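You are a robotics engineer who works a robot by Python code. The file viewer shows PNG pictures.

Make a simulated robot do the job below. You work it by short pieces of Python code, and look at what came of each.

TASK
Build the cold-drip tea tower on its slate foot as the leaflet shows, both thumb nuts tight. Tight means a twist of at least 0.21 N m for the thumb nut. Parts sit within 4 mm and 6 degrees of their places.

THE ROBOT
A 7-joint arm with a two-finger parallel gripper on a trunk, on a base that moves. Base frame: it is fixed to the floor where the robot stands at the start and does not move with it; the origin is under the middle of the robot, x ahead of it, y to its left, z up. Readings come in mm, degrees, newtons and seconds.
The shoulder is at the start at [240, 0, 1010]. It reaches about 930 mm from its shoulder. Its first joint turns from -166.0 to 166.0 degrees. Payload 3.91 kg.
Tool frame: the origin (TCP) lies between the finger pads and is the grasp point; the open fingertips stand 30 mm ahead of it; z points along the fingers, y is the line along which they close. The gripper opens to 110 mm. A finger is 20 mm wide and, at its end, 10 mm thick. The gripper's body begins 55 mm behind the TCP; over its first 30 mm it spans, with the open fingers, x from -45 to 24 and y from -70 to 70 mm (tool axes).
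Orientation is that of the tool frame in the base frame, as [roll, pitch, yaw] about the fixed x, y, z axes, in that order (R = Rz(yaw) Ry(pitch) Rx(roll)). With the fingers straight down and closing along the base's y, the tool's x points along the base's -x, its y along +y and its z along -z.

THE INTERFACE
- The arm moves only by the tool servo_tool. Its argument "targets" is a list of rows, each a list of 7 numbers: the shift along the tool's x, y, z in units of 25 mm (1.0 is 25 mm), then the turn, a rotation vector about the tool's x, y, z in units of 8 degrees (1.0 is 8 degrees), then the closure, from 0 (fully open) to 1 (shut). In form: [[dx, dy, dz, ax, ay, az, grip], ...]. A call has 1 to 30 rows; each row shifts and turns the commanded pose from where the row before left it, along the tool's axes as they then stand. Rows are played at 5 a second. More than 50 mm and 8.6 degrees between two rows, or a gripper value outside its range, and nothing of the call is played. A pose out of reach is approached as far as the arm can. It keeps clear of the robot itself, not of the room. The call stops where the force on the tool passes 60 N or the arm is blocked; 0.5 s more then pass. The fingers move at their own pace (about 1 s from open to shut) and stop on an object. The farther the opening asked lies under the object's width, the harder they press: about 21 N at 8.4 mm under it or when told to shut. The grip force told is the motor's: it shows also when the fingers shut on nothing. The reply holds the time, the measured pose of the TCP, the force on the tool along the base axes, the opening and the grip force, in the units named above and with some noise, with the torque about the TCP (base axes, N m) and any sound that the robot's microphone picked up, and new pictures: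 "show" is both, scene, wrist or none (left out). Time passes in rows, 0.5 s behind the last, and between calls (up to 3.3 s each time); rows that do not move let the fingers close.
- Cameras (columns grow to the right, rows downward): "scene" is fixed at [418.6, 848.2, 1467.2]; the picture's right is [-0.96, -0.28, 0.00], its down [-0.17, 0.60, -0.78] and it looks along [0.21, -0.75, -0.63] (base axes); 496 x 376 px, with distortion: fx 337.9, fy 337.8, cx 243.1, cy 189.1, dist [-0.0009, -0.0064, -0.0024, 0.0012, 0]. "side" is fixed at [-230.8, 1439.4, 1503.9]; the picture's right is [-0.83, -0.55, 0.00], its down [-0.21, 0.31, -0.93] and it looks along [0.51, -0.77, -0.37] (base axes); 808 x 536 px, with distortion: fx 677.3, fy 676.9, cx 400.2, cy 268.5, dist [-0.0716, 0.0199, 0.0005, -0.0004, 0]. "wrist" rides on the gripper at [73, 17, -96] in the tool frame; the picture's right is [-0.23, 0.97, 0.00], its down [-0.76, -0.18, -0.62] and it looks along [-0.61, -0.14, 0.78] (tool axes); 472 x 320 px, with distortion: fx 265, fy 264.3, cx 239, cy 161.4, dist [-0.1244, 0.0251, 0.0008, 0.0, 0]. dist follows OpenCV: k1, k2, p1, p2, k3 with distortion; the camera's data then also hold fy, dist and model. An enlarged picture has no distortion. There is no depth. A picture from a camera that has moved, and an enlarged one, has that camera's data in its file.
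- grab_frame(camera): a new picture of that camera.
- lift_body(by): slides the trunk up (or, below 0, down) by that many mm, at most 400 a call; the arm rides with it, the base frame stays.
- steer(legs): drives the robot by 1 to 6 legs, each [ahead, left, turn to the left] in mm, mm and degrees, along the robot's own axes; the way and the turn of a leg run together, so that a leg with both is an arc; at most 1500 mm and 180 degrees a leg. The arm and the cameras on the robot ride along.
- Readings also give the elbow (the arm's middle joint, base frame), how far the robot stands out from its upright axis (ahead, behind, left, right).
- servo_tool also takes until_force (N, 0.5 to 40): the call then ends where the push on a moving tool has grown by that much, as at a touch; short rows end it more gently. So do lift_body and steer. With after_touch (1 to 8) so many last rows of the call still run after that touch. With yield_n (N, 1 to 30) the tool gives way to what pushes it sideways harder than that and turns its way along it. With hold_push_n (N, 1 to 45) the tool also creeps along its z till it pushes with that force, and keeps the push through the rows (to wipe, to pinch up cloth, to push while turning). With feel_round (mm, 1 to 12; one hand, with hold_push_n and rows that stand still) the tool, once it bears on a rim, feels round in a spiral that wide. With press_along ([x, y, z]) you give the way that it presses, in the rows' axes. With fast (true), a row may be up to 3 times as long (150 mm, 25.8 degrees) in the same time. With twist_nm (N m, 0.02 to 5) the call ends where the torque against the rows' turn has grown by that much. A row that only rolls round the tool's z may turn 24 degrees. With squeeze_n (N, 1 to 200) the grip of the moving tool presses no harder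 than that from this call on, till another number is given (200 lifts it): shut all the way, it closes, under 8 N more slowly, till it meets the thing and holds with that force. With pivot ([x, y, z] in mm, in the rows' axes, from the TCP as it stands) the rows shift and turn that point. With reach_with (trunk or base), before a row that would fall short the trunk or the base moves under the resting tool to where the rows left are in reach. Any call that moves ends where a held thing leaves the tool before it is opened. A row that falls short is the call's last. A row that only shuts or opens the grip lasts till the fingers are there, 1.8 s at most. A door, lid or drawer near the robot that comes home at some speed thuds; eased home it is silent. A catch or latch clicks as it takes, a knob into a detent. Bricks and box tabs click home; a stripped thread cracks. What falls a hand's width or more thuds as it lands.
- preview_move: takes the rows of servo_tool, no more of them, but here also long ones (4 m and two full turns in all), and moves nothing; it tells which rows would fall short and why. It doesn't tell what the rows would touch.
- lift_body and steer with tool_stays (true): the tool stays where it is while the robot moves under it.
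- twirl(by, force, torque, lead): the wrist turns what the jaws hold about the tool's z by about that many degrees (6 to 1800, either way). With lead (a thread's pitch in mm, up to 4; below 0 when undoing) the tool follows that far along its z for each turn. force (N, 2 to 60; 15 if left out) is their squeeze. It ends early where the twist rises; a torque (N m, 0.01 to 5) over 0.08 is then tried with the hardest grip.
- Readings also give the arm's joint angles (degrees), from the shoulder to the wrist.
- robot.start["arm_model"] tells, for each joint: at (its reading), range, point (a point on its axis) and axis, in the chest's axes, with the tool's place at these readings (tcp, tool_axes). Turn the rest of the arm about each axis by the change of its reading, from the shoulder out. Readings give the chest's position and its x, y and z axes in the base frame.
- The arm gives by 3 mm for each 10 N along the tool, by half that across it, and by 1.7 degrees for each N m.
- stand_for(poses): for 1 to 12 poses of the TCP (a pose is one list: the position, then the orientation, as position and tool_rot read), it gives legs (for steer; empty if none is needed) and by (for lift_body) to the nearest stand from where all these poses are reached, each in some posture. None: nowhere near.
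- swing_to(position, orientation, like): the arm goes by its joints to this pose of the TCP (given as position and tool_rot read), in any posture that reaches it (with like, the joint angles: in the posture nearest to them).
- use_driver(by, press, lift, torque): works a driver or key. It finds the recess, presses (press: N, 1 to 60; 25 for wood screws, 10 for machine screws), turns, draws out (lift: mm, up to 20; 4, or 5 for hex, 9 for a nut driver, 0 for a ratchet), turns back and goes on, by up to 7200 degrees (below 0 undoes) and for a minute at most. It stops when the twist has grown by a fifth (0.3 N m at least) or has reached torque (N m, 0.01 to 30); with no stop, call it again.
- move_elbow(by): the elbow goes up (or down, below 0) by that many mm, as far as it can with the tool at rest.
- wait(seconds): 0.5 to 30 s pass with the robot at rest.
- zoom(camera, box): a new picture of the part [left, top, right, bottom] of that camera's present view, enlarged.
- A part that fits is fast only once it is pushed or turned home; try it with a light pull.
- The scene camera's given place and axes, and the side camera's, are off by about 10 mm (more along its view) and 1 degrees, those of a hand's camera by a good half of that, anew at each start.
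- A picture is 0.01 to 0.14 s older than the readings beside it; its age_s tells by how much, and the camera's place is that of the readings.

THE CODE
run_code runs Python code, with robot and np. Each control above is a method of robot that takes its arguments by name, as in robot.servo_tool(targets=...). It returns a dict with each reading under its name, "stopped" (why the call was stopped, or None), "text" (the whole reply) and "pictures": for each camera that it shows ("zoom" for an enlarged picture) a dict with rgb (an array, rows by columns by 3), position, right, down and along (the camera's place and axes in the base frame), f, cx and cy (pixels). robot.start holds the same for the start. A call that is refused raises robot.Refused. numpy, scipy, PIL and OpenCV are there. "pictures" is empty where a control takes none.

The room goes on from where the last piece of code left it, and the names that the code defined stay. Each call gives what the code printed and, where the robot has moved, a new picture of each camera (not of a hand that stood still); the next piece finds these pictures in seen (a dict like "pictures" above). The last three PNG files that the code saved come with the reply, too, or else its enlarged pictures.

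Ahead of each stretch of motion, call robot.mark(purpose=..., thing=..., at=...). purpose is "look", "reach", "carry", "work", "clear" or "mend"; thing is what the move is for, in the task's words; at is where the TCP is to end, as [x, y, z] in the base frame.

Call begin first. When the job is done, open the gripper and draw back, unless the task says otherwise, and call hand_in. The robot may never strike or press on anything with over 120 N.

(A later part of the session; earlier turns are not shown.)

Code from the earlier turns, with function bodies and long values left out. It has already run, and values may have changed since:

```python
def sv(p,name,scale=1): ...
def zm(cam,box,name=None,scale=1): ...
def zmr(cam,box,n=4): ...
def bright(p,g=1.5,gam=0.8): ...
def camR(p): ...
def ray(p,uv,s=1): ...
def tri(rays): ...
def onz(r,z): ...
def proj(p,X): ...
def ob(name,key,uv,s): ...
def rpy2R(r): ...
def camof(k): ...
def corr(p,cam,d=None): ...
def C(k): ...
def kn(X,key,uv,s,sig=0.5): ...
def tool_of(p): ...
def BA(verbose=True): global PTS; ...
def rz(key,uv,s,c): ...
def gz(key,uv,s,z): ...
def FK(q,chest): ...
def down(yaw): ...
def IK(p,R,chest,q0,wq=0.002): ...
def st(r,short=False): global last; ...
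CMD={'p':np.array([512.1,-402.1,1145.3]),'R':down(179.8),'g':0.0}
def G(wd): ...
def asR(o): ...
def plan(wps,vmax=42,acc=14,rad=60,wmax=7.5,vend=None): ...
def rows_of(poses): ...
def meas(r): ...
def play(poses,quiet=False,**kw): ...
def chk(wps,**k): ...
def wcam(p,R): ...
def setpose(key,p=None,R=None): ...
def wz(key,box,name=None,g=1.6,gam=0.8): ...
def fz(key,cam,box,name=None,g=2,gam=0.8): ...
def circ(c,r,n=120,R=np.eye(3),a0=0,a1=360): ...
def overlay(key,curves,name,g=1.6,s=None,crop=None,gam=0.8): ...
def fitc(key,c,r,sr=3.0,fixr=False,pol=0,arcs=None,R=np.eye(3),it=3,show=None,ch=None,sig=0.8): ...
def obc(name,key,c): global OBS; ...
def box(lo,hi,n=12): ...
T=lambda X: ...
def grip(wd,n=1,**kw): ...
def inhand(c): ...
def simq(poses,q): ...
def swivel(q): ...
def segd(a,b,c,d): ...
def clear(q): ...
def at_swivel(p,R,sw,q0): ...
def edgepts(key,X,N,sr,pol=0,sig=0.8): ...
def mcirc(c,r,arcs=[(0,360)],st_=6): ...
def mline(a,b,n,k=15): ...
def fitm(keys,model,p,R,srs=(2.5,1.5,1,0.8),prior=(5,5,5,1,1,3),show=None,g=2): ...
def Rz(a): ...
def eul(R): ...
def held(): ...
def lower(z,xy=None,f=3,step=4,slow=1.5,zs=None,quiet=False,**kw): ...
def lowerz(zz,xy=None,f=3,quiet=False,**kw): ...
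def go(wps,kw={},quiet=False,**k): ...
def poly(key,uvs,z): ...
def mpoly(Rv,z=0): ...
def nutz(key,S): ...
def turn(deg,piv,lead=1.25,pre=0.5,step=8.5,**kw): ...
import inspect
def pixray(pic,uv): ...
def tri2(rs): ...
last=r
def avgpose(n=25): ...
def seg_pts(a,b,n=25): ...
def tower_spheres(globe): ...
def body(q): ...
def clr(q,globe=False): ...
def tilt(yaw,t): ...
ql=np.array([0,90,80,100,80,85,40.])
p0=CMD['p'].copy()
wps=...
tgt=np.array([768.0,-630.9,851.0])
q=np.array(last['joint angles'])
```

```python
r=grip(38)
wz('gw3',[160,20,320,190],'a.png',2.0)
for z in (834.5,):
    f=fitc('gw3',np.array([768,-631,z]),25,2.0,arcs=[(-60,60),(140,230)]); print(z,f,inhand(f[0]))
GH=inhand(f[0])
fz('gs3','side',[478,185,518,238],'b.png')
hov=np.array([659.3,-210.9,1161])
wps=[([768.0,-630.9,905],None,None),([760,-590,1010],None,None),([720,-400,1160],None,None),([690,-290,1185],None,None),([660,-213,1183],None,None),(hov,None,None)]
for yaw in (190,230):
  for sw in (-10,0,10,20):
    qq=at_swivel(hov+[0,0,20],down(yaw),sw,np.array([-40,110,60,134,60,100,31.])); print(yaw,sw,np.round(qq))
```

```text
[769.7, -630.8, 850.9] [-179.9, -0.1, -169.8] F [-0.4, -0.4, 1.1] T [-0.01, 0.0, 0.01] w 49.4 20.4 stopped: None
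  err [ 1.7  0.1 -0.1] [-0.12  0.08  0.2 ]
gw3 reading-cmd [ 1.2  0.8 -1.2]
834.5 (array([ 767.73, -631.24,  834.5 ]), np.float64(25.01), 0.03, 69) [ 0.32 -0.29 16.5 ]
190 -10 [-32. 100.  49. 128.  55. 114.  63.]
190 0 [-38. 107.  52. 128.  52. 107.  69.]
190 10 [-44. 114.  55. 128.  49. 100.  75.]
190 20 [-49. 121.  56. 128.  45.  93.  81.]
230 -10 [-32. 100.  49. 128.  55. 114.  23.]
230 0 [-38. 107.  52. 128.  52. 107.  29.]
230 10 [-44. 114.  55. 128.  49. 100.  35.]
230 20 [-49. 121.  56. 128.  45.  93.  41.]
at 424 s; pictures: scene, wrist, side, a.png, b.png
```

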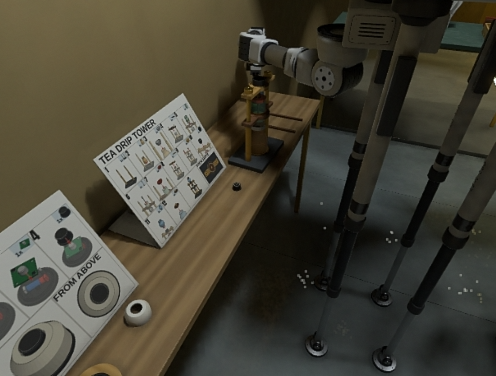

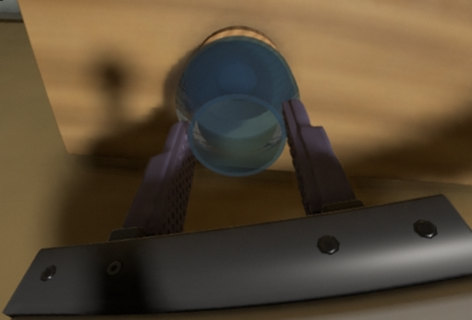

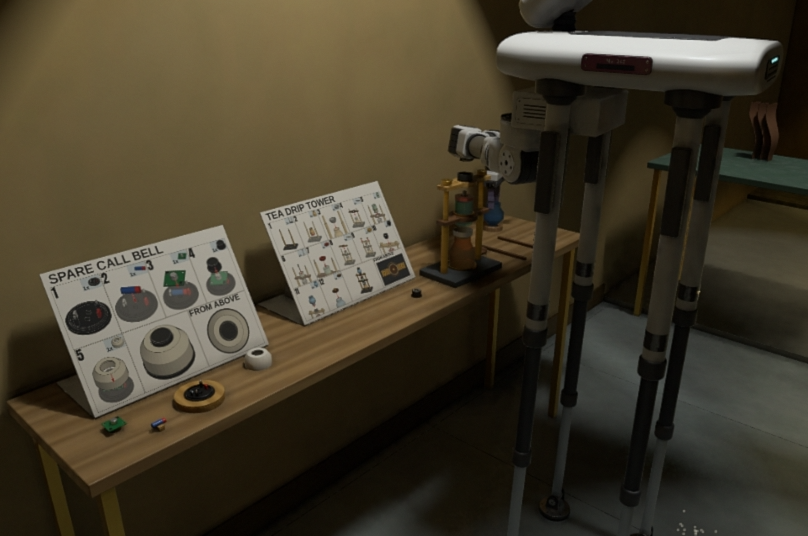

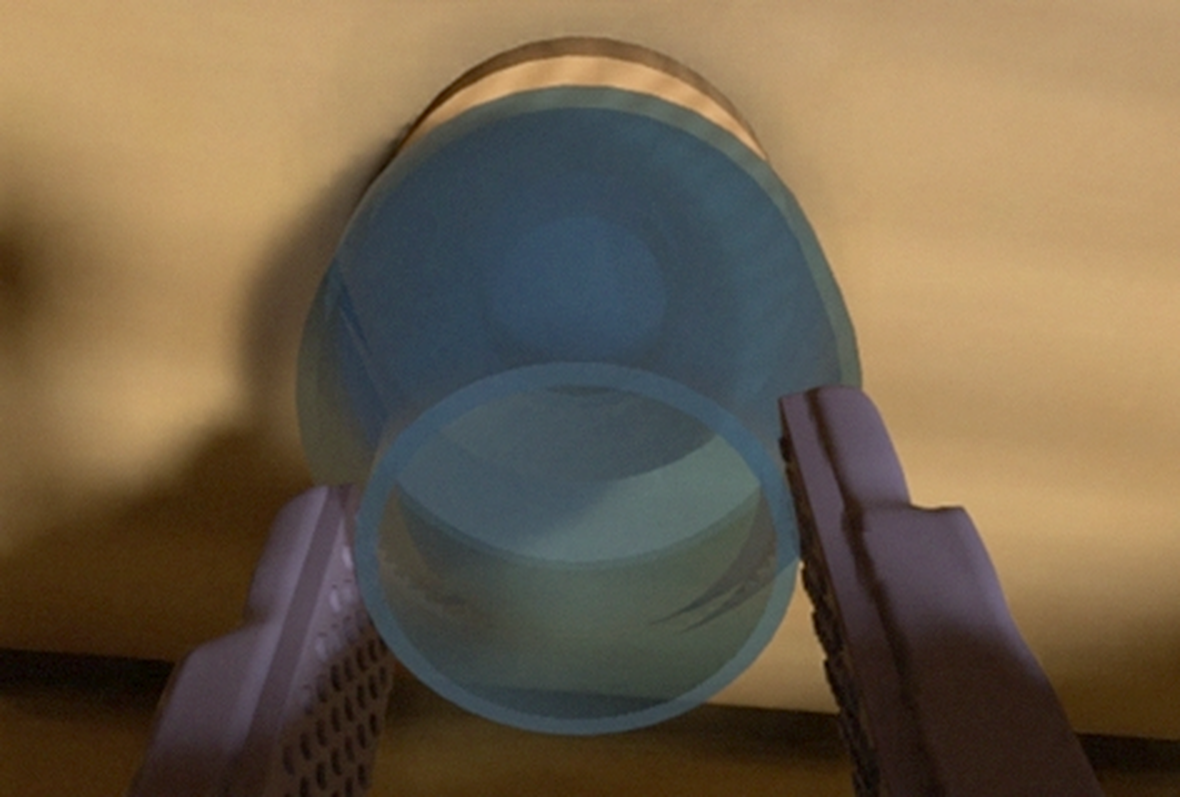

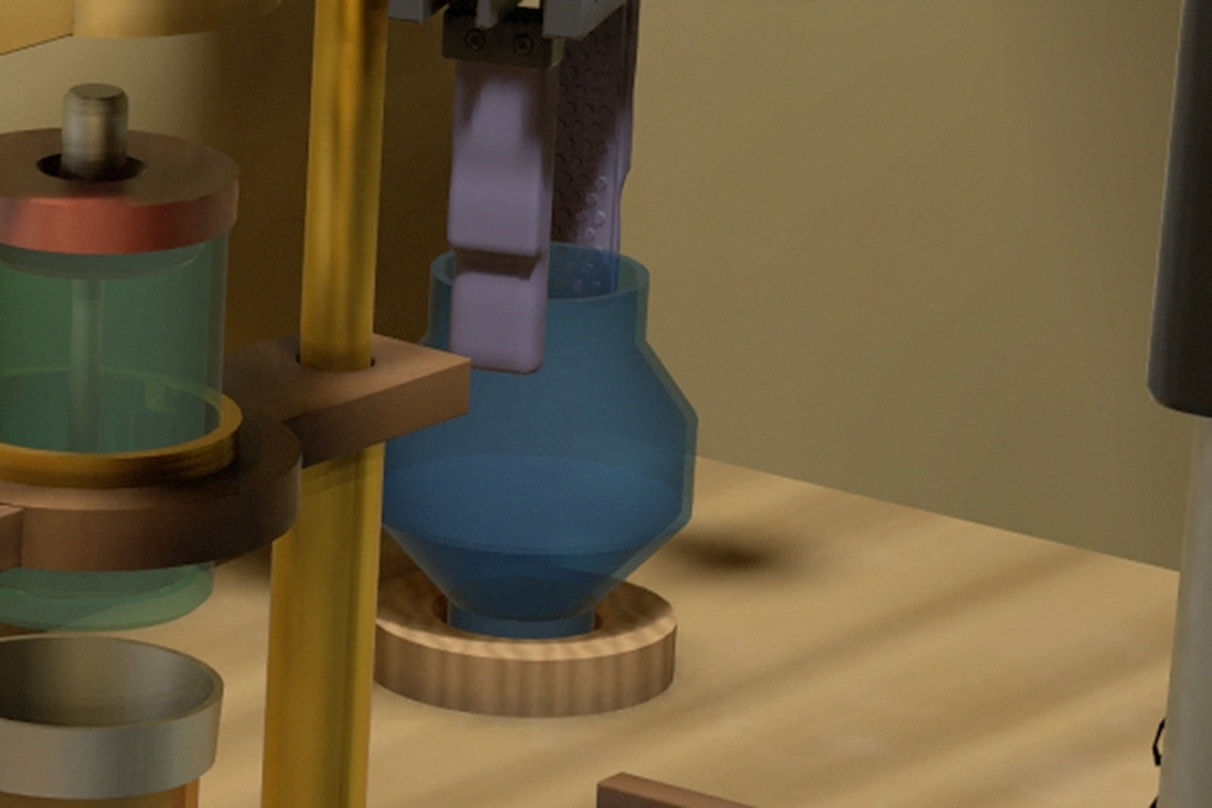

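```python
wps=[([768.0,-630.9,925],None,None),([755,-570,1040],None,None),([722,-400,1165],None,None),([690,-285,1182],None,None),([660.5,-213,1180],None,None),(hov,None,None)]
P=plan(wps)
qq=np.array(last['joint angles'])
for a in P:
    qq=at_swivel(a[0],a[1],8,qq); print(np.round(a[0],1),clr(qq),end='; ')
print(); print(robot.preview_move(targets=rows_of(P))['text'])
```

```text
[ 768.  -630.9  858.4] (22, 1, 33); [ 767.9 -630.5  878.8] (30, 0, 34); [ 767.  -626.4  911.8] (42, 0, 35); [ 764.7 -615.4  950.4] (57, 0, 39); [ 761.  -598.2  986.7] (73, 0, 45); [ 756.6 -576.9 1020.7] (89, 0, 52); [ 751.3 -550.7 1050.9] (105, 0, 60); [ 745.3 -520.2 1076.6] (113, 0, 70); [ 739.1 -488.1 1100.2] (122, 0, 81); [ 732.9 -456.  1123.8] (133, 0, 91); [ 726.1 -422.9 1146. ] (144, 0, 102); [ 717.8 -387.1 1162.4] (156, 0, 115); [ 707.9 -349.3 1172.4] (167, 0, 130); [ 696.8 -310.8 1177.6] (177, 4, 146); [ 684.4 -273.2 1180.7] (175, 4, 163); [ 672.7 -242.7 1180.7] (175, 4, 179); [ 663.9 -221.5 1175.9] (170, 4, 190); [ 659.8 -211.9 1166.4] (160, 4, 196); [ 659.3 -210.9 1161. ] (155, 4, 196); 
every row is in reach
at 424 s; pictures: scene, wrist, side
```

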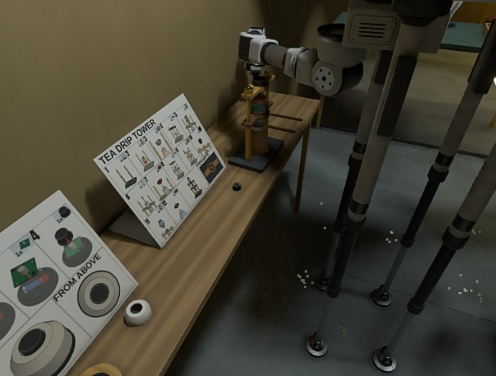

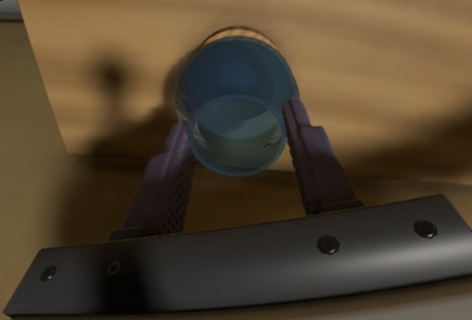

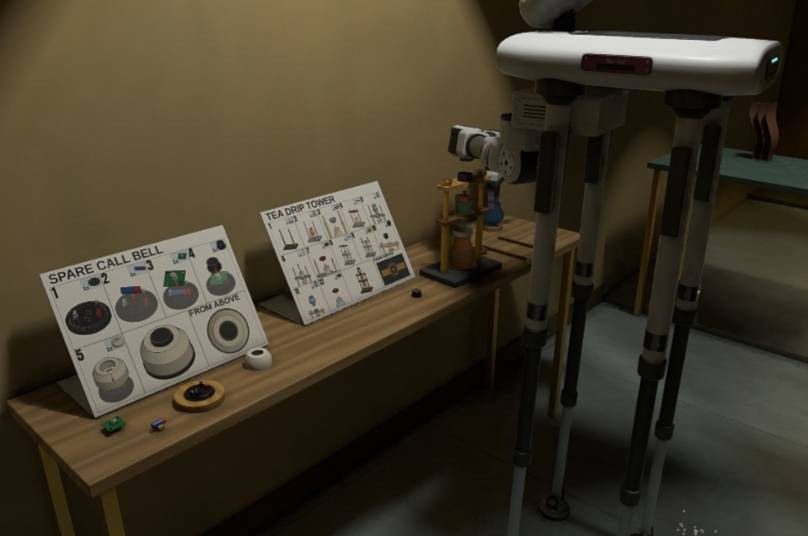

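```python
robot.mark(purpose='carry',thing='globe',at=[659.5,-211,1138])
r=go(wps)
q=np.array(last['joint angles']); print(swivel(q))
wz('gw4',[160,0,320,190],'a.png',1.8)
fz('gs4','side',[435,130,495,190],'b.png')
fz('gc4','scene',[235,45,287,95],'c.png',3)
```

```text
time_s: 427.8
position: [658.9, -210.9, 1161.2]
tool_rot: [-179.9, -0.1, -169.8]
ft_force: [0.3, -0.1, -1.8]
wrist_torque: [0.0, 0.0, 0.0]
gripper_width: 49.4
grasp_force: 20.8
joint angles: [-39.2, 105.8, 54.5, 130.1, 54.0, 104.4, 68.9]
elbow: [697.4, 132.7, 1259.4]
joints allow a turn about the tool's z of: [110.0, -250.0]
trunk travel left (down, up): [-652.0, 30.0]
robot x, y, heading: [171.2, -59.3, 0.1]
stands out: [594.0, 340.0, 340.0, 340.0]
chest position: [314.1, -59.5, 1137.4]
chest axes: [[1.0, -0.0015, -0.0001], [0.0015, 1.0, 0.0], [0.0001, 0.0, 1.0]]
  err [-0.4  0.   0.2] [-0.12  0.08  0.2 ]
0.8
gw4 reading-cmd [ 1.3  1.5 -1.1]
at 428 s; pictures: scene, wrist, side, a.png, b.png, c.png
```

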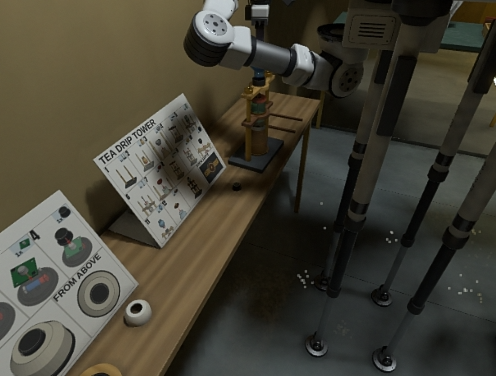

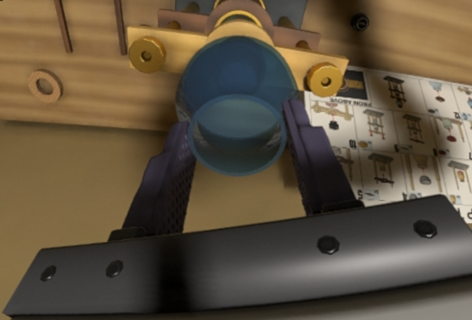

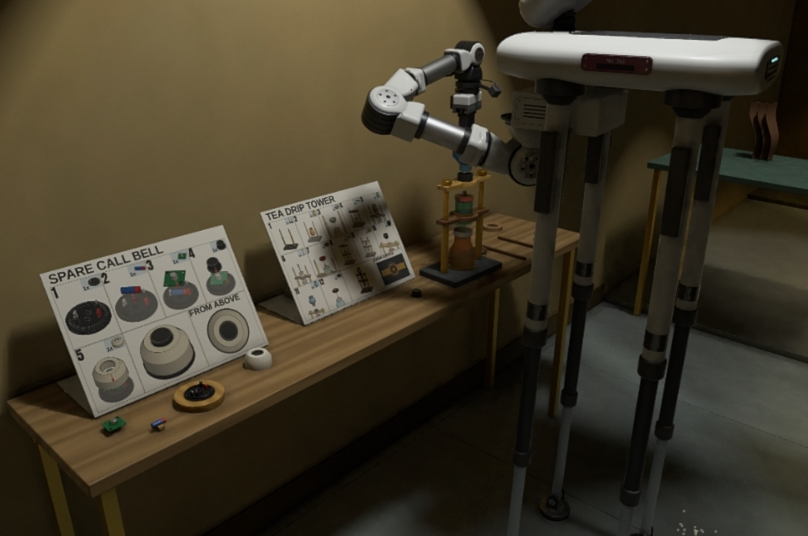

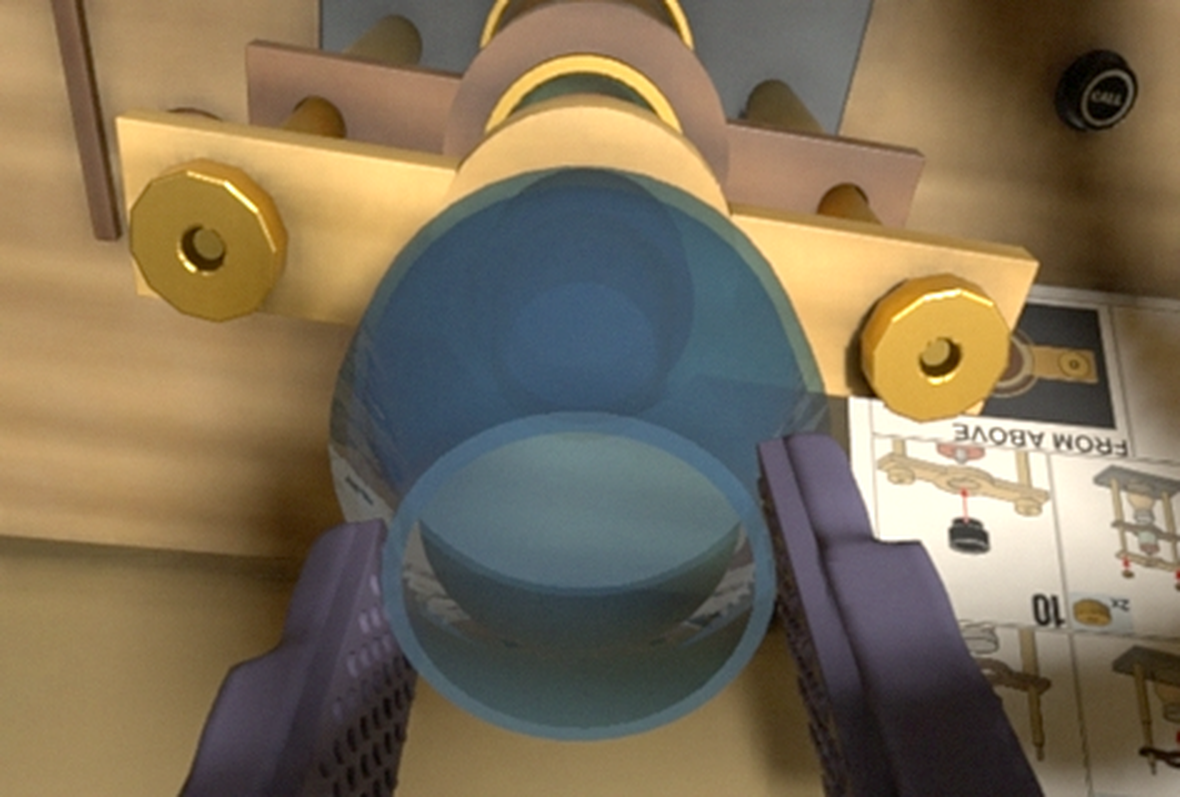

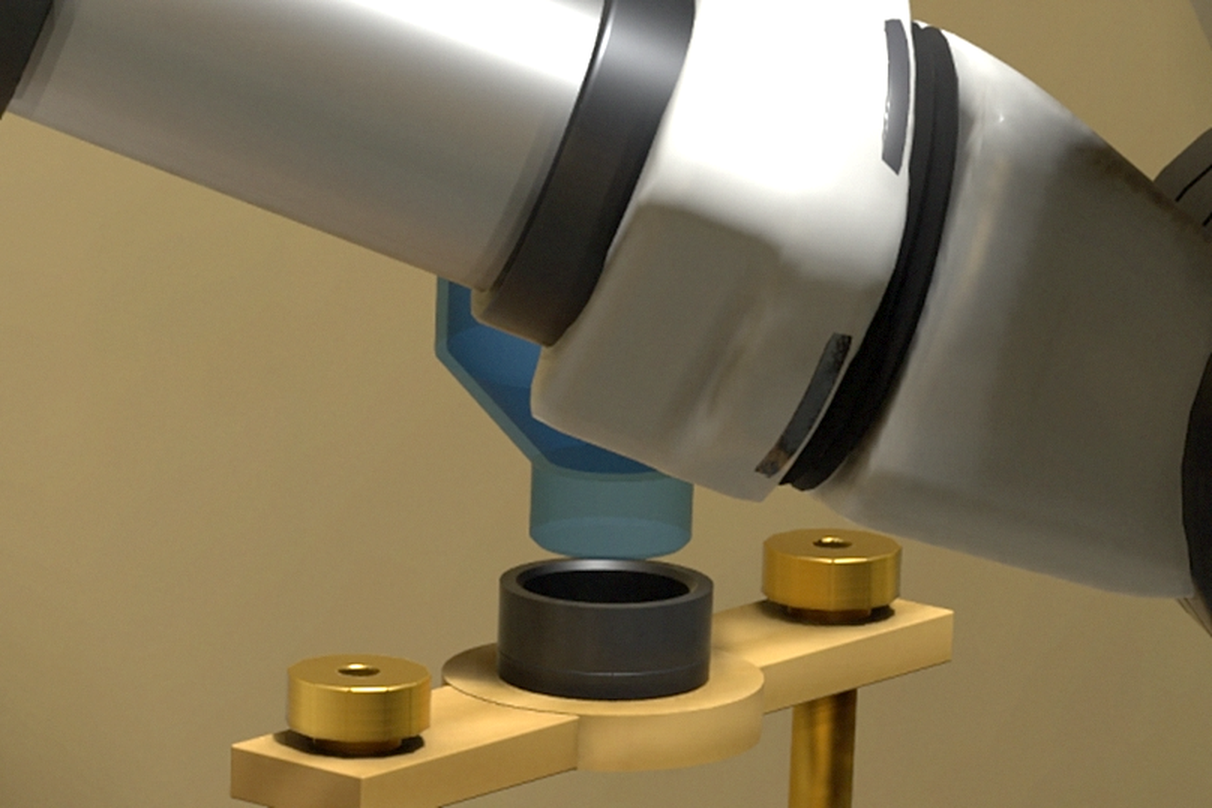

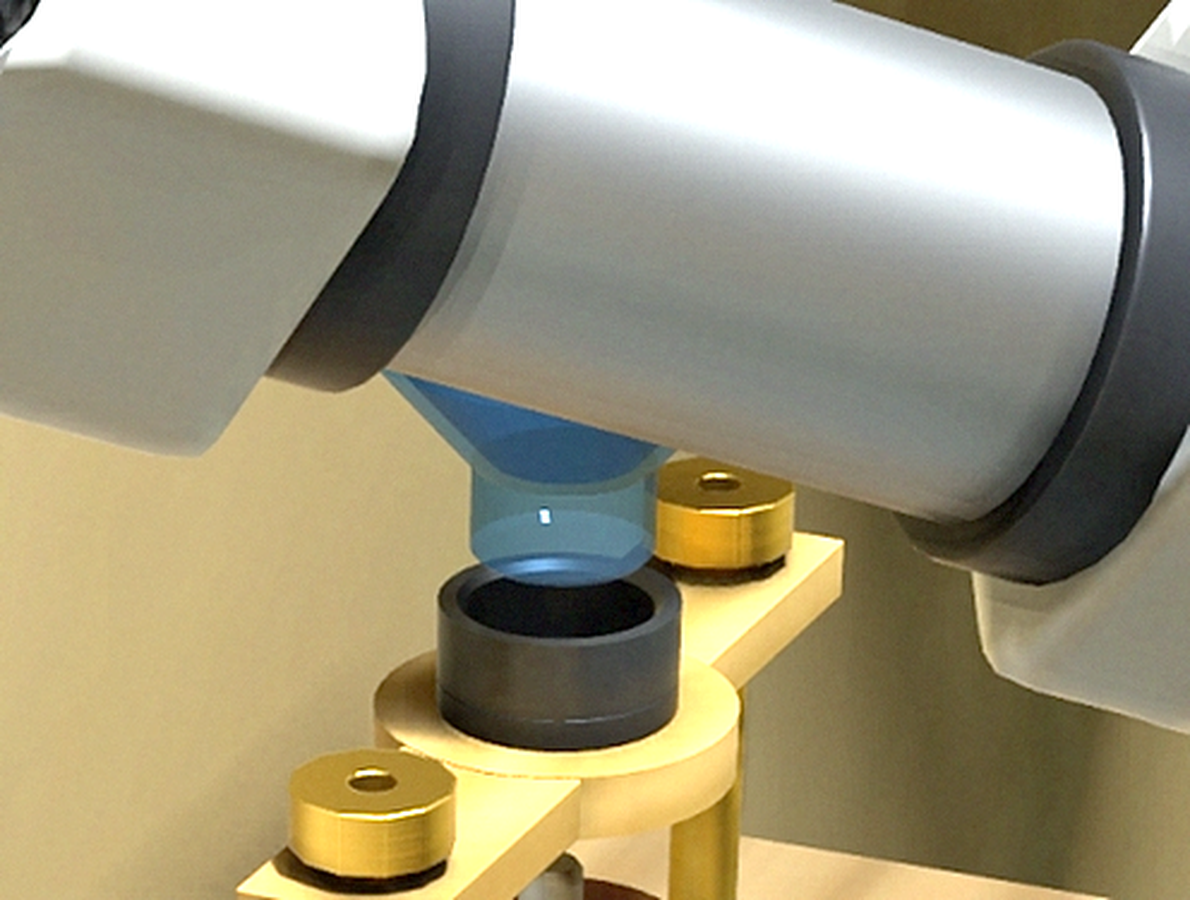

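```python
a=np.array([659.9,-211.2])
print('side stem',rz('gs4',(530,530),1.5,a),rz('gs4',(692,532),1.5,a))
print('side valve',rz('gs4',(499,590),1.5,a),rz('gs4',(713,592),1.5,a))
print('scene stem',rz('gc4',(470,540),2.4,a),rz('gc4',(657,520),2.4,a))
print('scene valve',rz('gc4',(438,610),2.4,a),rz('gc4',(681,610),2.4,a))
fL=fitc('gw4',np.array([674.8,-134.4,1034.7]),4.4,2.0); fR=fitc('gw4',np.array([645.9,-287.5,1034.7]),4.4,2.0)
print(fL,fR,(fL[0]+fR[0])/2,np.linalg.norm(fL[0]-fR[0]))
f=fitc('gw4',np.array([659.9,-211.2,1019.8]),34,2.0,arcs=[(120,220)],fixr=True); print(f)
fg=fitc('gw4',T(GH),25,1.5,arcs=[(-60,60),(140,230)]); print(fg,inhand(fg[0]))
wz('gw5',[205,35,275,105],'a.png',3.0)
```

```text
side stem (7.2, 1043.4) (41.2, 1044.3)
side valve (1.3, 1030.3) (46.2, 1031.7)
scene stem (-19.8, 1060.6) (13.5, 1065.3)
scene valve (-25.2, 1047.7) (18.7, 1049.0)
(array([ 674.68, -134.3 , 1034.7 ]), np.float64(4.48), 0.08, 120) (array([ 645.4 , -287.06, 1034.7 ]), np.float64(4.47), 0.09, 120) [ 660.04 -210.68 1034.7 ] 155.54078564800935
(array([ 659.72, -210.7 , 1019.8 ]), 34, 0.07, 33)
(array([ 658.94, -211.26, 1144.5 ]), np.float64(24.99), 0.03, 70) [ 0.42 -0.29 16.5 ]
gw5 reading-cmd [ 1.3  1.5 -1.1]
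at 428 s; pictures: a.png
```

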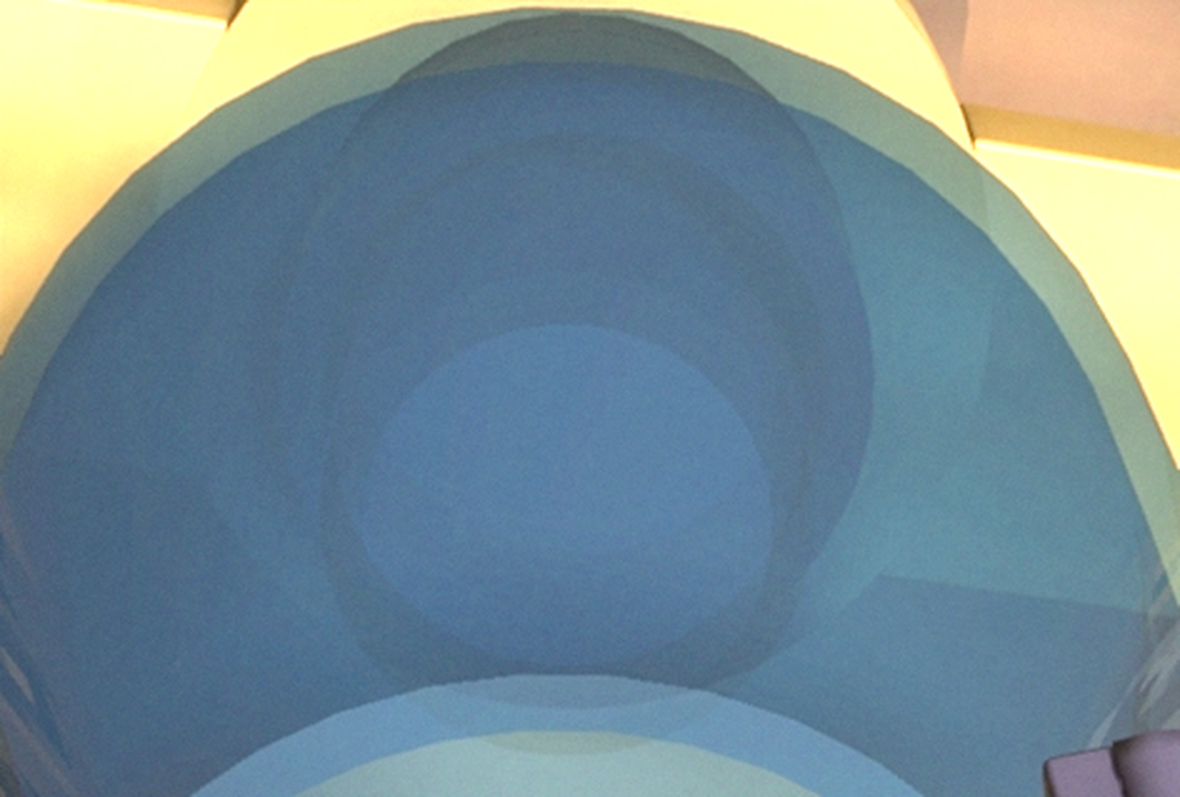

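```python
xy=CMD['p'][:2]+[0.45,0.7]
r=lowerz([1156,1153,1151,1149,1146,1143,1141,1139.5,1138.5,1137.5,1136.5,1135.5,1134.5,1133.5],xy=xy,f=3)
print(CMD['p'])
fz('gs5','side',[435,130,495,190],'b.png')
fz('gc5','scene',[235,45,287,95],'c.png',3)
```

```text
time_s: 430.5
position: [660.0, -210.8, 1139.2]
tool_rot: [-179.9, 0.0, -169.9]
ft_force: [0.8, 0.5, 0.3]
wrist_torque: [0.01, 0.0, 0.01]
gripper_width: 49.4
grasp_force: 21.0
joint angles: [-41.7, 107.4, 58.1, 132.5, 55.3, 99.7, 70.8]
elbow: [686.2, 141.7, 1259.8]
joints allow a turn about the tool's z of: [110.0, -250.0]
trunk travel left (down, up): [-652.0, 30.0]
robot x, y, heading: [171.2, -59.3, 0.1]
stands out: [585.0, 340.0, 340.0, 340.0]
chest position: [313.9, -59.5, 1136.9]
chest axes: [[1.0, -0.0015, 0.0], [0.0015, 1.0, 0.0], [0.0, 0.0, 1.0]]
stopped in row 11: the force on the tool changed by as much as was asked; the commanded pose now lies on the row's line, as far along as the tool got
  err [ 0.2 -0.6  0.5]
[ 659.75 -210.2  1138.7 ]
at 430 s; pictures: scene, wrist, side, b.png, c.png
```

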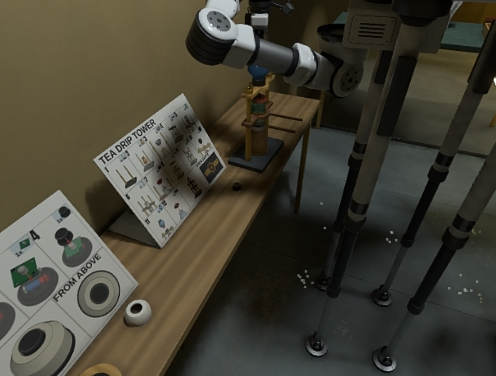

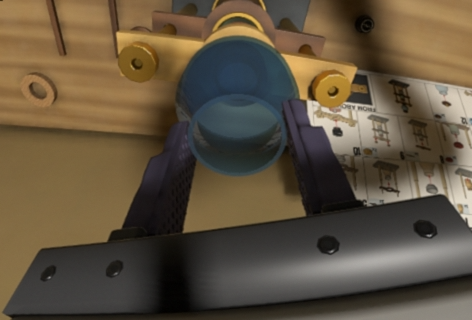

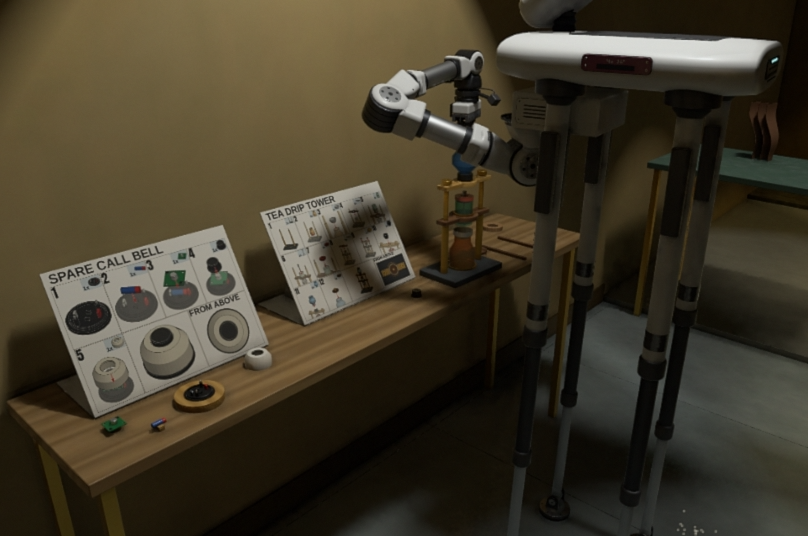

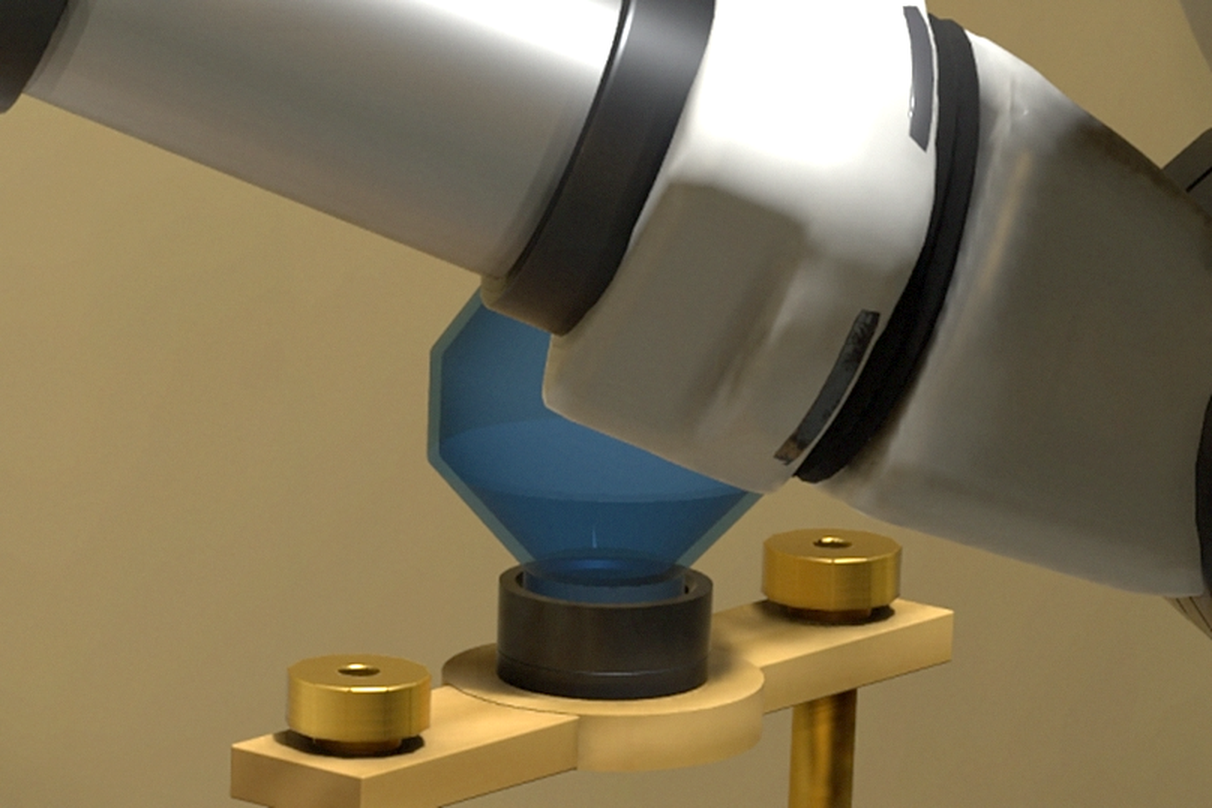

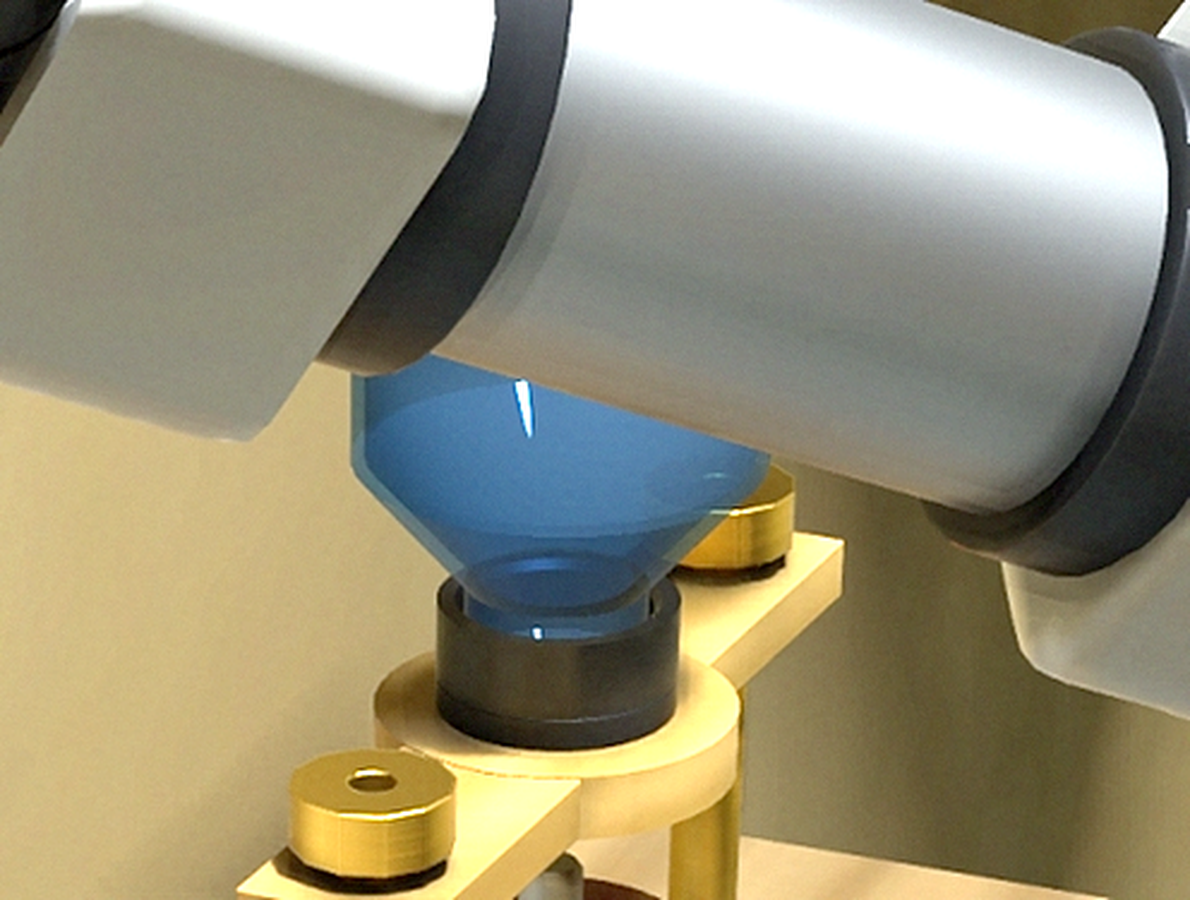

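```python
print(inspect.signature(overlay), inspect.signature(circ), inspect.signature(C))
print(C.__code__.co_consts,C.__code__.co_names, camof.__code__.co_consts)
f=fitc('vw1',np.array([669.35,214.75,772.3]),22.5,1.5); c=f[0]; print(f)
for d in (11,12,13,14,15,16,17):
    try:
        ff=fitc('vw1',c-[0,0,d],17.5,1.2,arcs=[(290,345)],fixr=True)
        print(d,ff, np.round(ff[0]-c,2))
    except Exception as e: print(d,e)
```

```text
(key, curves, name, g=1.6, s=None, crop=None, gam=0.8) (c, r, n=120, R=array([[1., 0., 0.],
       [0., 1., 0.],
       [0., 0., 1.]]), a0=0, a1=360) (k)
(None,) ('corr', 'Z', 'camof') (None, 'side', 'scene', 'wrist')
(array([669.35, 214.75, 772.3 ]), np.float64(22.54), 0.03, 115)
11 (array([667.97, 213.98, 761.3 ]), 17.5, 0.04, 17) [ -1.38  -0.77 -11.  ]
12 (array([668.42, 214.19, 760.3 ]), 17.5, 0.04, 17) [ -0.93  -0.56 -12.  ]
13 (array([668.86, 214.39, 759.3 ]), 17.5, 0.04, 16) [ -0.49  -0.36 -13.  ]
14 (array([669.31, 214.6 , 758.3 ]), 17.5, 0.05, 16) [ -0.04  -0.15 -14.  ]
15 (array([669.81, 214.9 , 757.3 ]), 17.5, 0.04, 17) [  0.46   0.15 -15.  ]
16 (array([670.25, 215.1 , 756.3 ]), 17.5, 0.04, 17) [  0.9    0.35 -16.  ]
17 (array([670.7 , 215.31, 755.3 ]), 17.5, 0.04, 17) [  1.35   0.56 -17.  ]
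at 430 s; pictures: none, as the robot has not moved
```

```python
q=np.array(last['joint angles']); print('swivel',swivel(q))
KN=np.array([695.7,-386.5,763.3])
def lidpose(yaw,t,up=0,back=0):
    R=tilt(yaw,t)
    tipc=np.array([KN[0],KN[1],750+1.5+10*np.sin(np.radians(t))])+R[:,0]*2
    return tipc-R[:,2]*(30+back)+[0,0,up],R
for yaw in (185,195,205,215):
  for t in (12,16,20,25):
    s=''
    for sw in (-10,0,10,20):
        p,R=lidpose(yaw,t)
        qq=at_swivel(p,R,sw,ql); s+=' %s'%(clr(qq,True),)
    print('lid',yaw,t,s,np.round(qq))
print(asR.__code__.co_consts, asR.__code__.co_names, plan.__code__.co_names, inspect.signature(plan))
```

```text
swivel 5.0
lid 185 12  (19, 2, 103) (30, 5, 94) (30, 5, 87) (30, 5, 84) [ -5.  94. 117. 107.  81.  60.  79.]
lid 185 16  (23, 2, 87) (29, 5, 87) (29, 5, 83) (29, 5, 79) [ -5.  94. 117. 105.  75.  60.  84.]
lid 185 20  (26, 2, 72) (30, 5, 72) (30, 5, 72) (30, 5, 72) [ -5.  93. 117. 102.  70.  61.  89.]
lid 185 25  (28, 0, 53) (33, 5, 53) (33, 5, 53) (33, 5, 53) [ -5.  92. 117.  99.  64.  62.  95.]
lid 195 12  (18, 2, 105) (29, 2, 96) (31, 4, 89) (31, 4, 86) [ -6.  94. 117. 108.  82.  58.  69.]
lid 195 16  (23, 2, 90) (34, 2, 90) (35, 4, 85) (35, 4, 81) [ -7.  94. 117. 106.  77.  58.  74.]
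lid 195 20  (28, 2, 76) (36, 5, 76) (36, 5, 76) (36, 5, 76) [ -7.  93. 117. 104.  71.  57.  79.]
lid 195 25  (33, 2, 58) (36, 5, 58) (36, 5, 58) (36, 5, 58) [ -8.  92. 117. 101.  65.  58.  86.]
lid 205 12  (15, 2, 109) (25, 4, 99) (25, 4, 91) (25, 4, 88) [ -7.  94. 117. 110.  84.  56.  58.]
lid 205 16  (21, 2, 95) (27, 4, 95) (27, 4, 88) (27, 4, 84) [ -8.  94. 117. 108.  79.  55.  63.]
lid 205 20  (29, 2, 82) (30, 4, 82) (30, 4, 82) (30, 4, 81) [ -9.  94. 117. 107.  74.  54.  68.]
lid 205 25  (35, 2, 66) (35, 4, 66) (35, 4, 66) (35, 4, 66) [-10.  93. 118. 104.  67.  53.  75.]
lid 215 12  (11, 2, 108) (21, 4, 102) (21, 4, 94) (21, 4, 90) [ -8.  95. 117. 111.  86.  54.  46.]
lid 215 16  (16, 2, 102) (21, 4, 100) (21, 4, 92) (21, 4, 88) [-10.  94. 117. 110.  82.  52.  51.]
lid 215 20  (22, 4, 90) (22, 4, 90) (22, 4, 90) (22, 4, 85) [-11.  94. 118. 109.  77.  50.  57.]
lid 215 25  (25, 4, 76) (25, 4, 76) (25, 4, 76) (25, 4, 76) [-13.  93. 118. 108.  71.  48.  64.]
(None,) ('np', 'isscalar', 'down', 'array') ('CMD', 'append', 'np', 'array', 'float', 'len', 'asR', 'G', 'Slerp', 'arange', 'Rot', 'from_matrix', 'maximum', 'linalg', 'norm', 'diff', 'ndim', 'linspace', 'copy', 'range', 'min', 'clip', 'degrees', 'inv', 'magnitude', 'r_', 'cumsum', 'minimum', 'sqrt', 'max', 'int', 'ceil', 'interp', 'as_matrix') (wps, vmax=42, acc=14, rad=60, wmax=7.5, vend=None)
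at 430 s; pictures: none, as the robot has not moved
```

```python
p0=CMD['p'].copy()
pg,Rg=lidpose(193,20); ph,_=lidpose(193,20,back=48)
print(pg,ph)
wps=[([p0[0],p0[1],1182],None,68),([735,-300,1180],tilt(191,6),60),([752,-392,1040],tilt(193,18),45),(pg-Rg[:,2]*135+[0,-8,0],Rg,36),(ph,Rg,34)]
P=plan(wps)
for sw in (-8,4,14):
    qq=np.array(last['joint angles']); s=''
    for a in P:
        qq=at_swivel(a[0],a[1],sw,qq); s+=str(clr(qq,True))
    print(sw,s)
for a in P: print(np.round(a[0]),np.round(a[0]+a[1][:,2]*30),end='; ')
print(); print(robot.preview_move(targets=rows_of(P))['text'])
```

```text
[ 703.87 -384.61  783.8 ] [ 719.86 -380.92  828.9 ]
-8 (56, 4, 173)(76, 4, 169)(91, 4, 152)(95, 4, 129)(93, 4, 103)(86, 4, 78)(81, 4, 61)(83, 4, 45)(86, 0, 34)(76, 0, 31)(69, 0, 31)(52, 5, 36)(45, 5, 44)(46, 2, 52)(42, 2, 57)(40, 2, 59)
4 (56, 4, 196)(76, 4, 190)(91, 4, 165)(95, 4, 132)(93, 4, 103)(86, 4, 78)(81, 4, 61)(83, 4, 45)(86, 4, 34)(79, 4, 31)(70, 4, 31)(52, 5, 36)(45, 5, 44)(47, 5, 52)(44, 4, 57)(43, 4, 59)
14 (56, 4, 196)(76, 4, 190)(91, 4, 165)(95, 4, 132)(93, 4, 103)(86, 4, 78)(81, 4, 61)(83, 4, 45)(86, 4, 34)(79, 4, 31)(70, 4, 31)(52, 5, 36)(45, 5, 44)(47, 5, 52)(44, 4, 57)(43, 4, 59)
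[ 660. -210. 1146.] [ 660. -210. 1116.]; [ 665. -216. 1166.] [ 665. -216. 1136.]; [ 684. -239. 1180.] [ 683. -240. 1150.]; [ 710. -271. 1179.] [ 708. -271. 1149.]; [ 730. -303. 1164.] [ 727. -303. 1134.]; [ 740. -330. 1135.] [ 735. -331. 1105.]; [ 745. -352. 1101.] [ 738. -354. 1071.]; [ 748. -373. 1065.] [ 740. -375. 1036.]; [ 751. -385. 1026.] [ 741. -387.  998.]; [ 751. -388.  985.] [ 741. -390.  957.]; [ 749. -385.  944.] [ 739. -387.  916.]; [ 743. -383.  904.] [ 733. -385.  876.]; [ 735. -382.  872.] [ 725. -384.  843.]; [ 727. -381.  848.] [ 717. -384.  820.]; [ 722. -381.  834.] [ 712. -383.  806.]; [ 720. -381.  829.] [ 710. -383.  801.]; 
every row is in reach
at 430 s; pictures: scene, wrist, side
```

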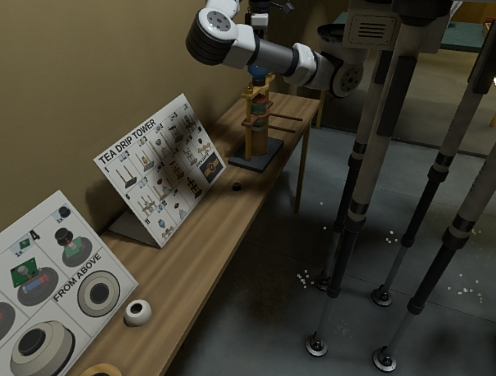

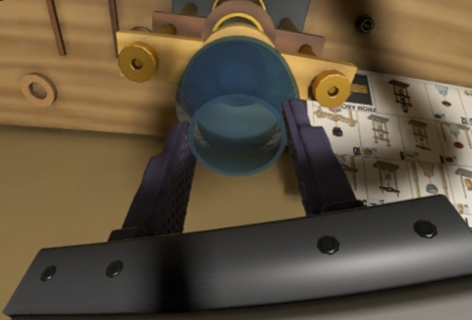

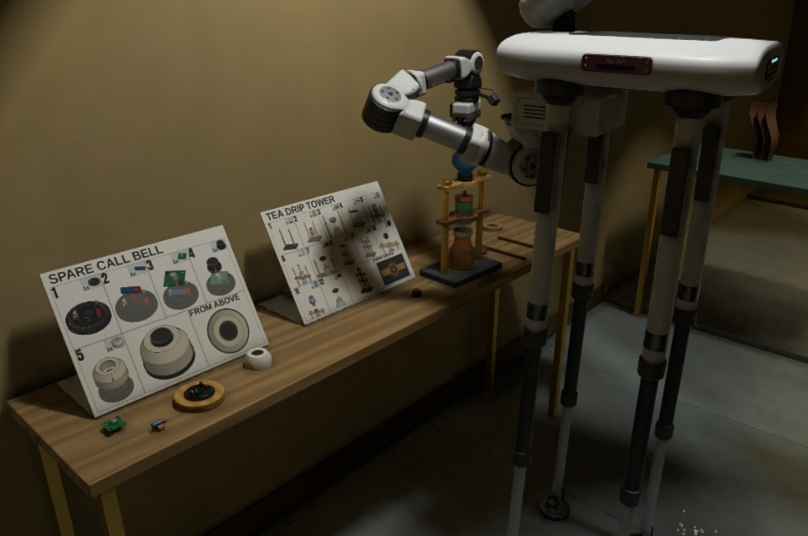

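```python
robot.mark(purpose='clear',thing='globe',at=[p0[0],p0[1],1180])
r=grip(68)
robot.mark(purpose='reach',thing='globe lid',at=list(np.round(pg,1)))
wps=[([p0[0],p0[1],1184],None,68),([730,-305,1180],tilt(191,6),60),([744,-398,1040],tilt(193,17),45),(pg-Rg[:,2]*135+[-4,-10,0],Rg,36),(ph,Rg,34)]
r=go(wps)
q=np.array(last['joint angles']); print(swivel(q),clr(q,True))
wz('lw1',[180,35,300,145],'a.png',2.0)
fz('gs6','side',[435,125,505,195],'b.png')
```

```text
[660.0, -210.8, 1139.1] [-179.9, 0.1, -169.9] F [-0.1, -0.4, 0.2] T [0.03, 0.01, -0.04] w 68.4 0.1 stopped: None
  err [ 0.2 -0.6  0.4] [-0.08 -0.12  0.1 ]
time_s: 434.9
position: [720.0, -381.8, 828.8]
tool_rot: [179.9, -19.9, -166.6]
ft_force: [-0.1, 0.6, -0.8]
wrist_torque: [0.02, 0.04, 0.05]
gripper_width: 34.1
grasp_force: 0.0
joint angles: [-13.5, 83.2, 101.8, 104.4, 79.8, 75.7, 78.4]
elbow: [769.4, -10.3, 1086.6]
joints allow a turn about the tool's z of: [90.0, -280.0]
trunk travel left (down, up): [-652.0, 30.0]
robot x, y, heading: [171.2, -59.3, 0.1]
stands out: [679.0, 340.0, 340.0, 376.0]
chest position: [313.9, -59.5, 1137.2]
chest axes: [[1.0, -0.0015, 0.0], [0.0015, 1.0, 0.0], [0.0, 0.0, 1.0]]
  err [ 0.1 -0.9 -0.1] [ 0.11 -0.08  0.37]
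1.8 (44, 4, 59)
lw1 reading-cmd [ 1.1  1.7 -0.6]
at 435 s; pictures: scene, wrist, side, a.png, b.png
```

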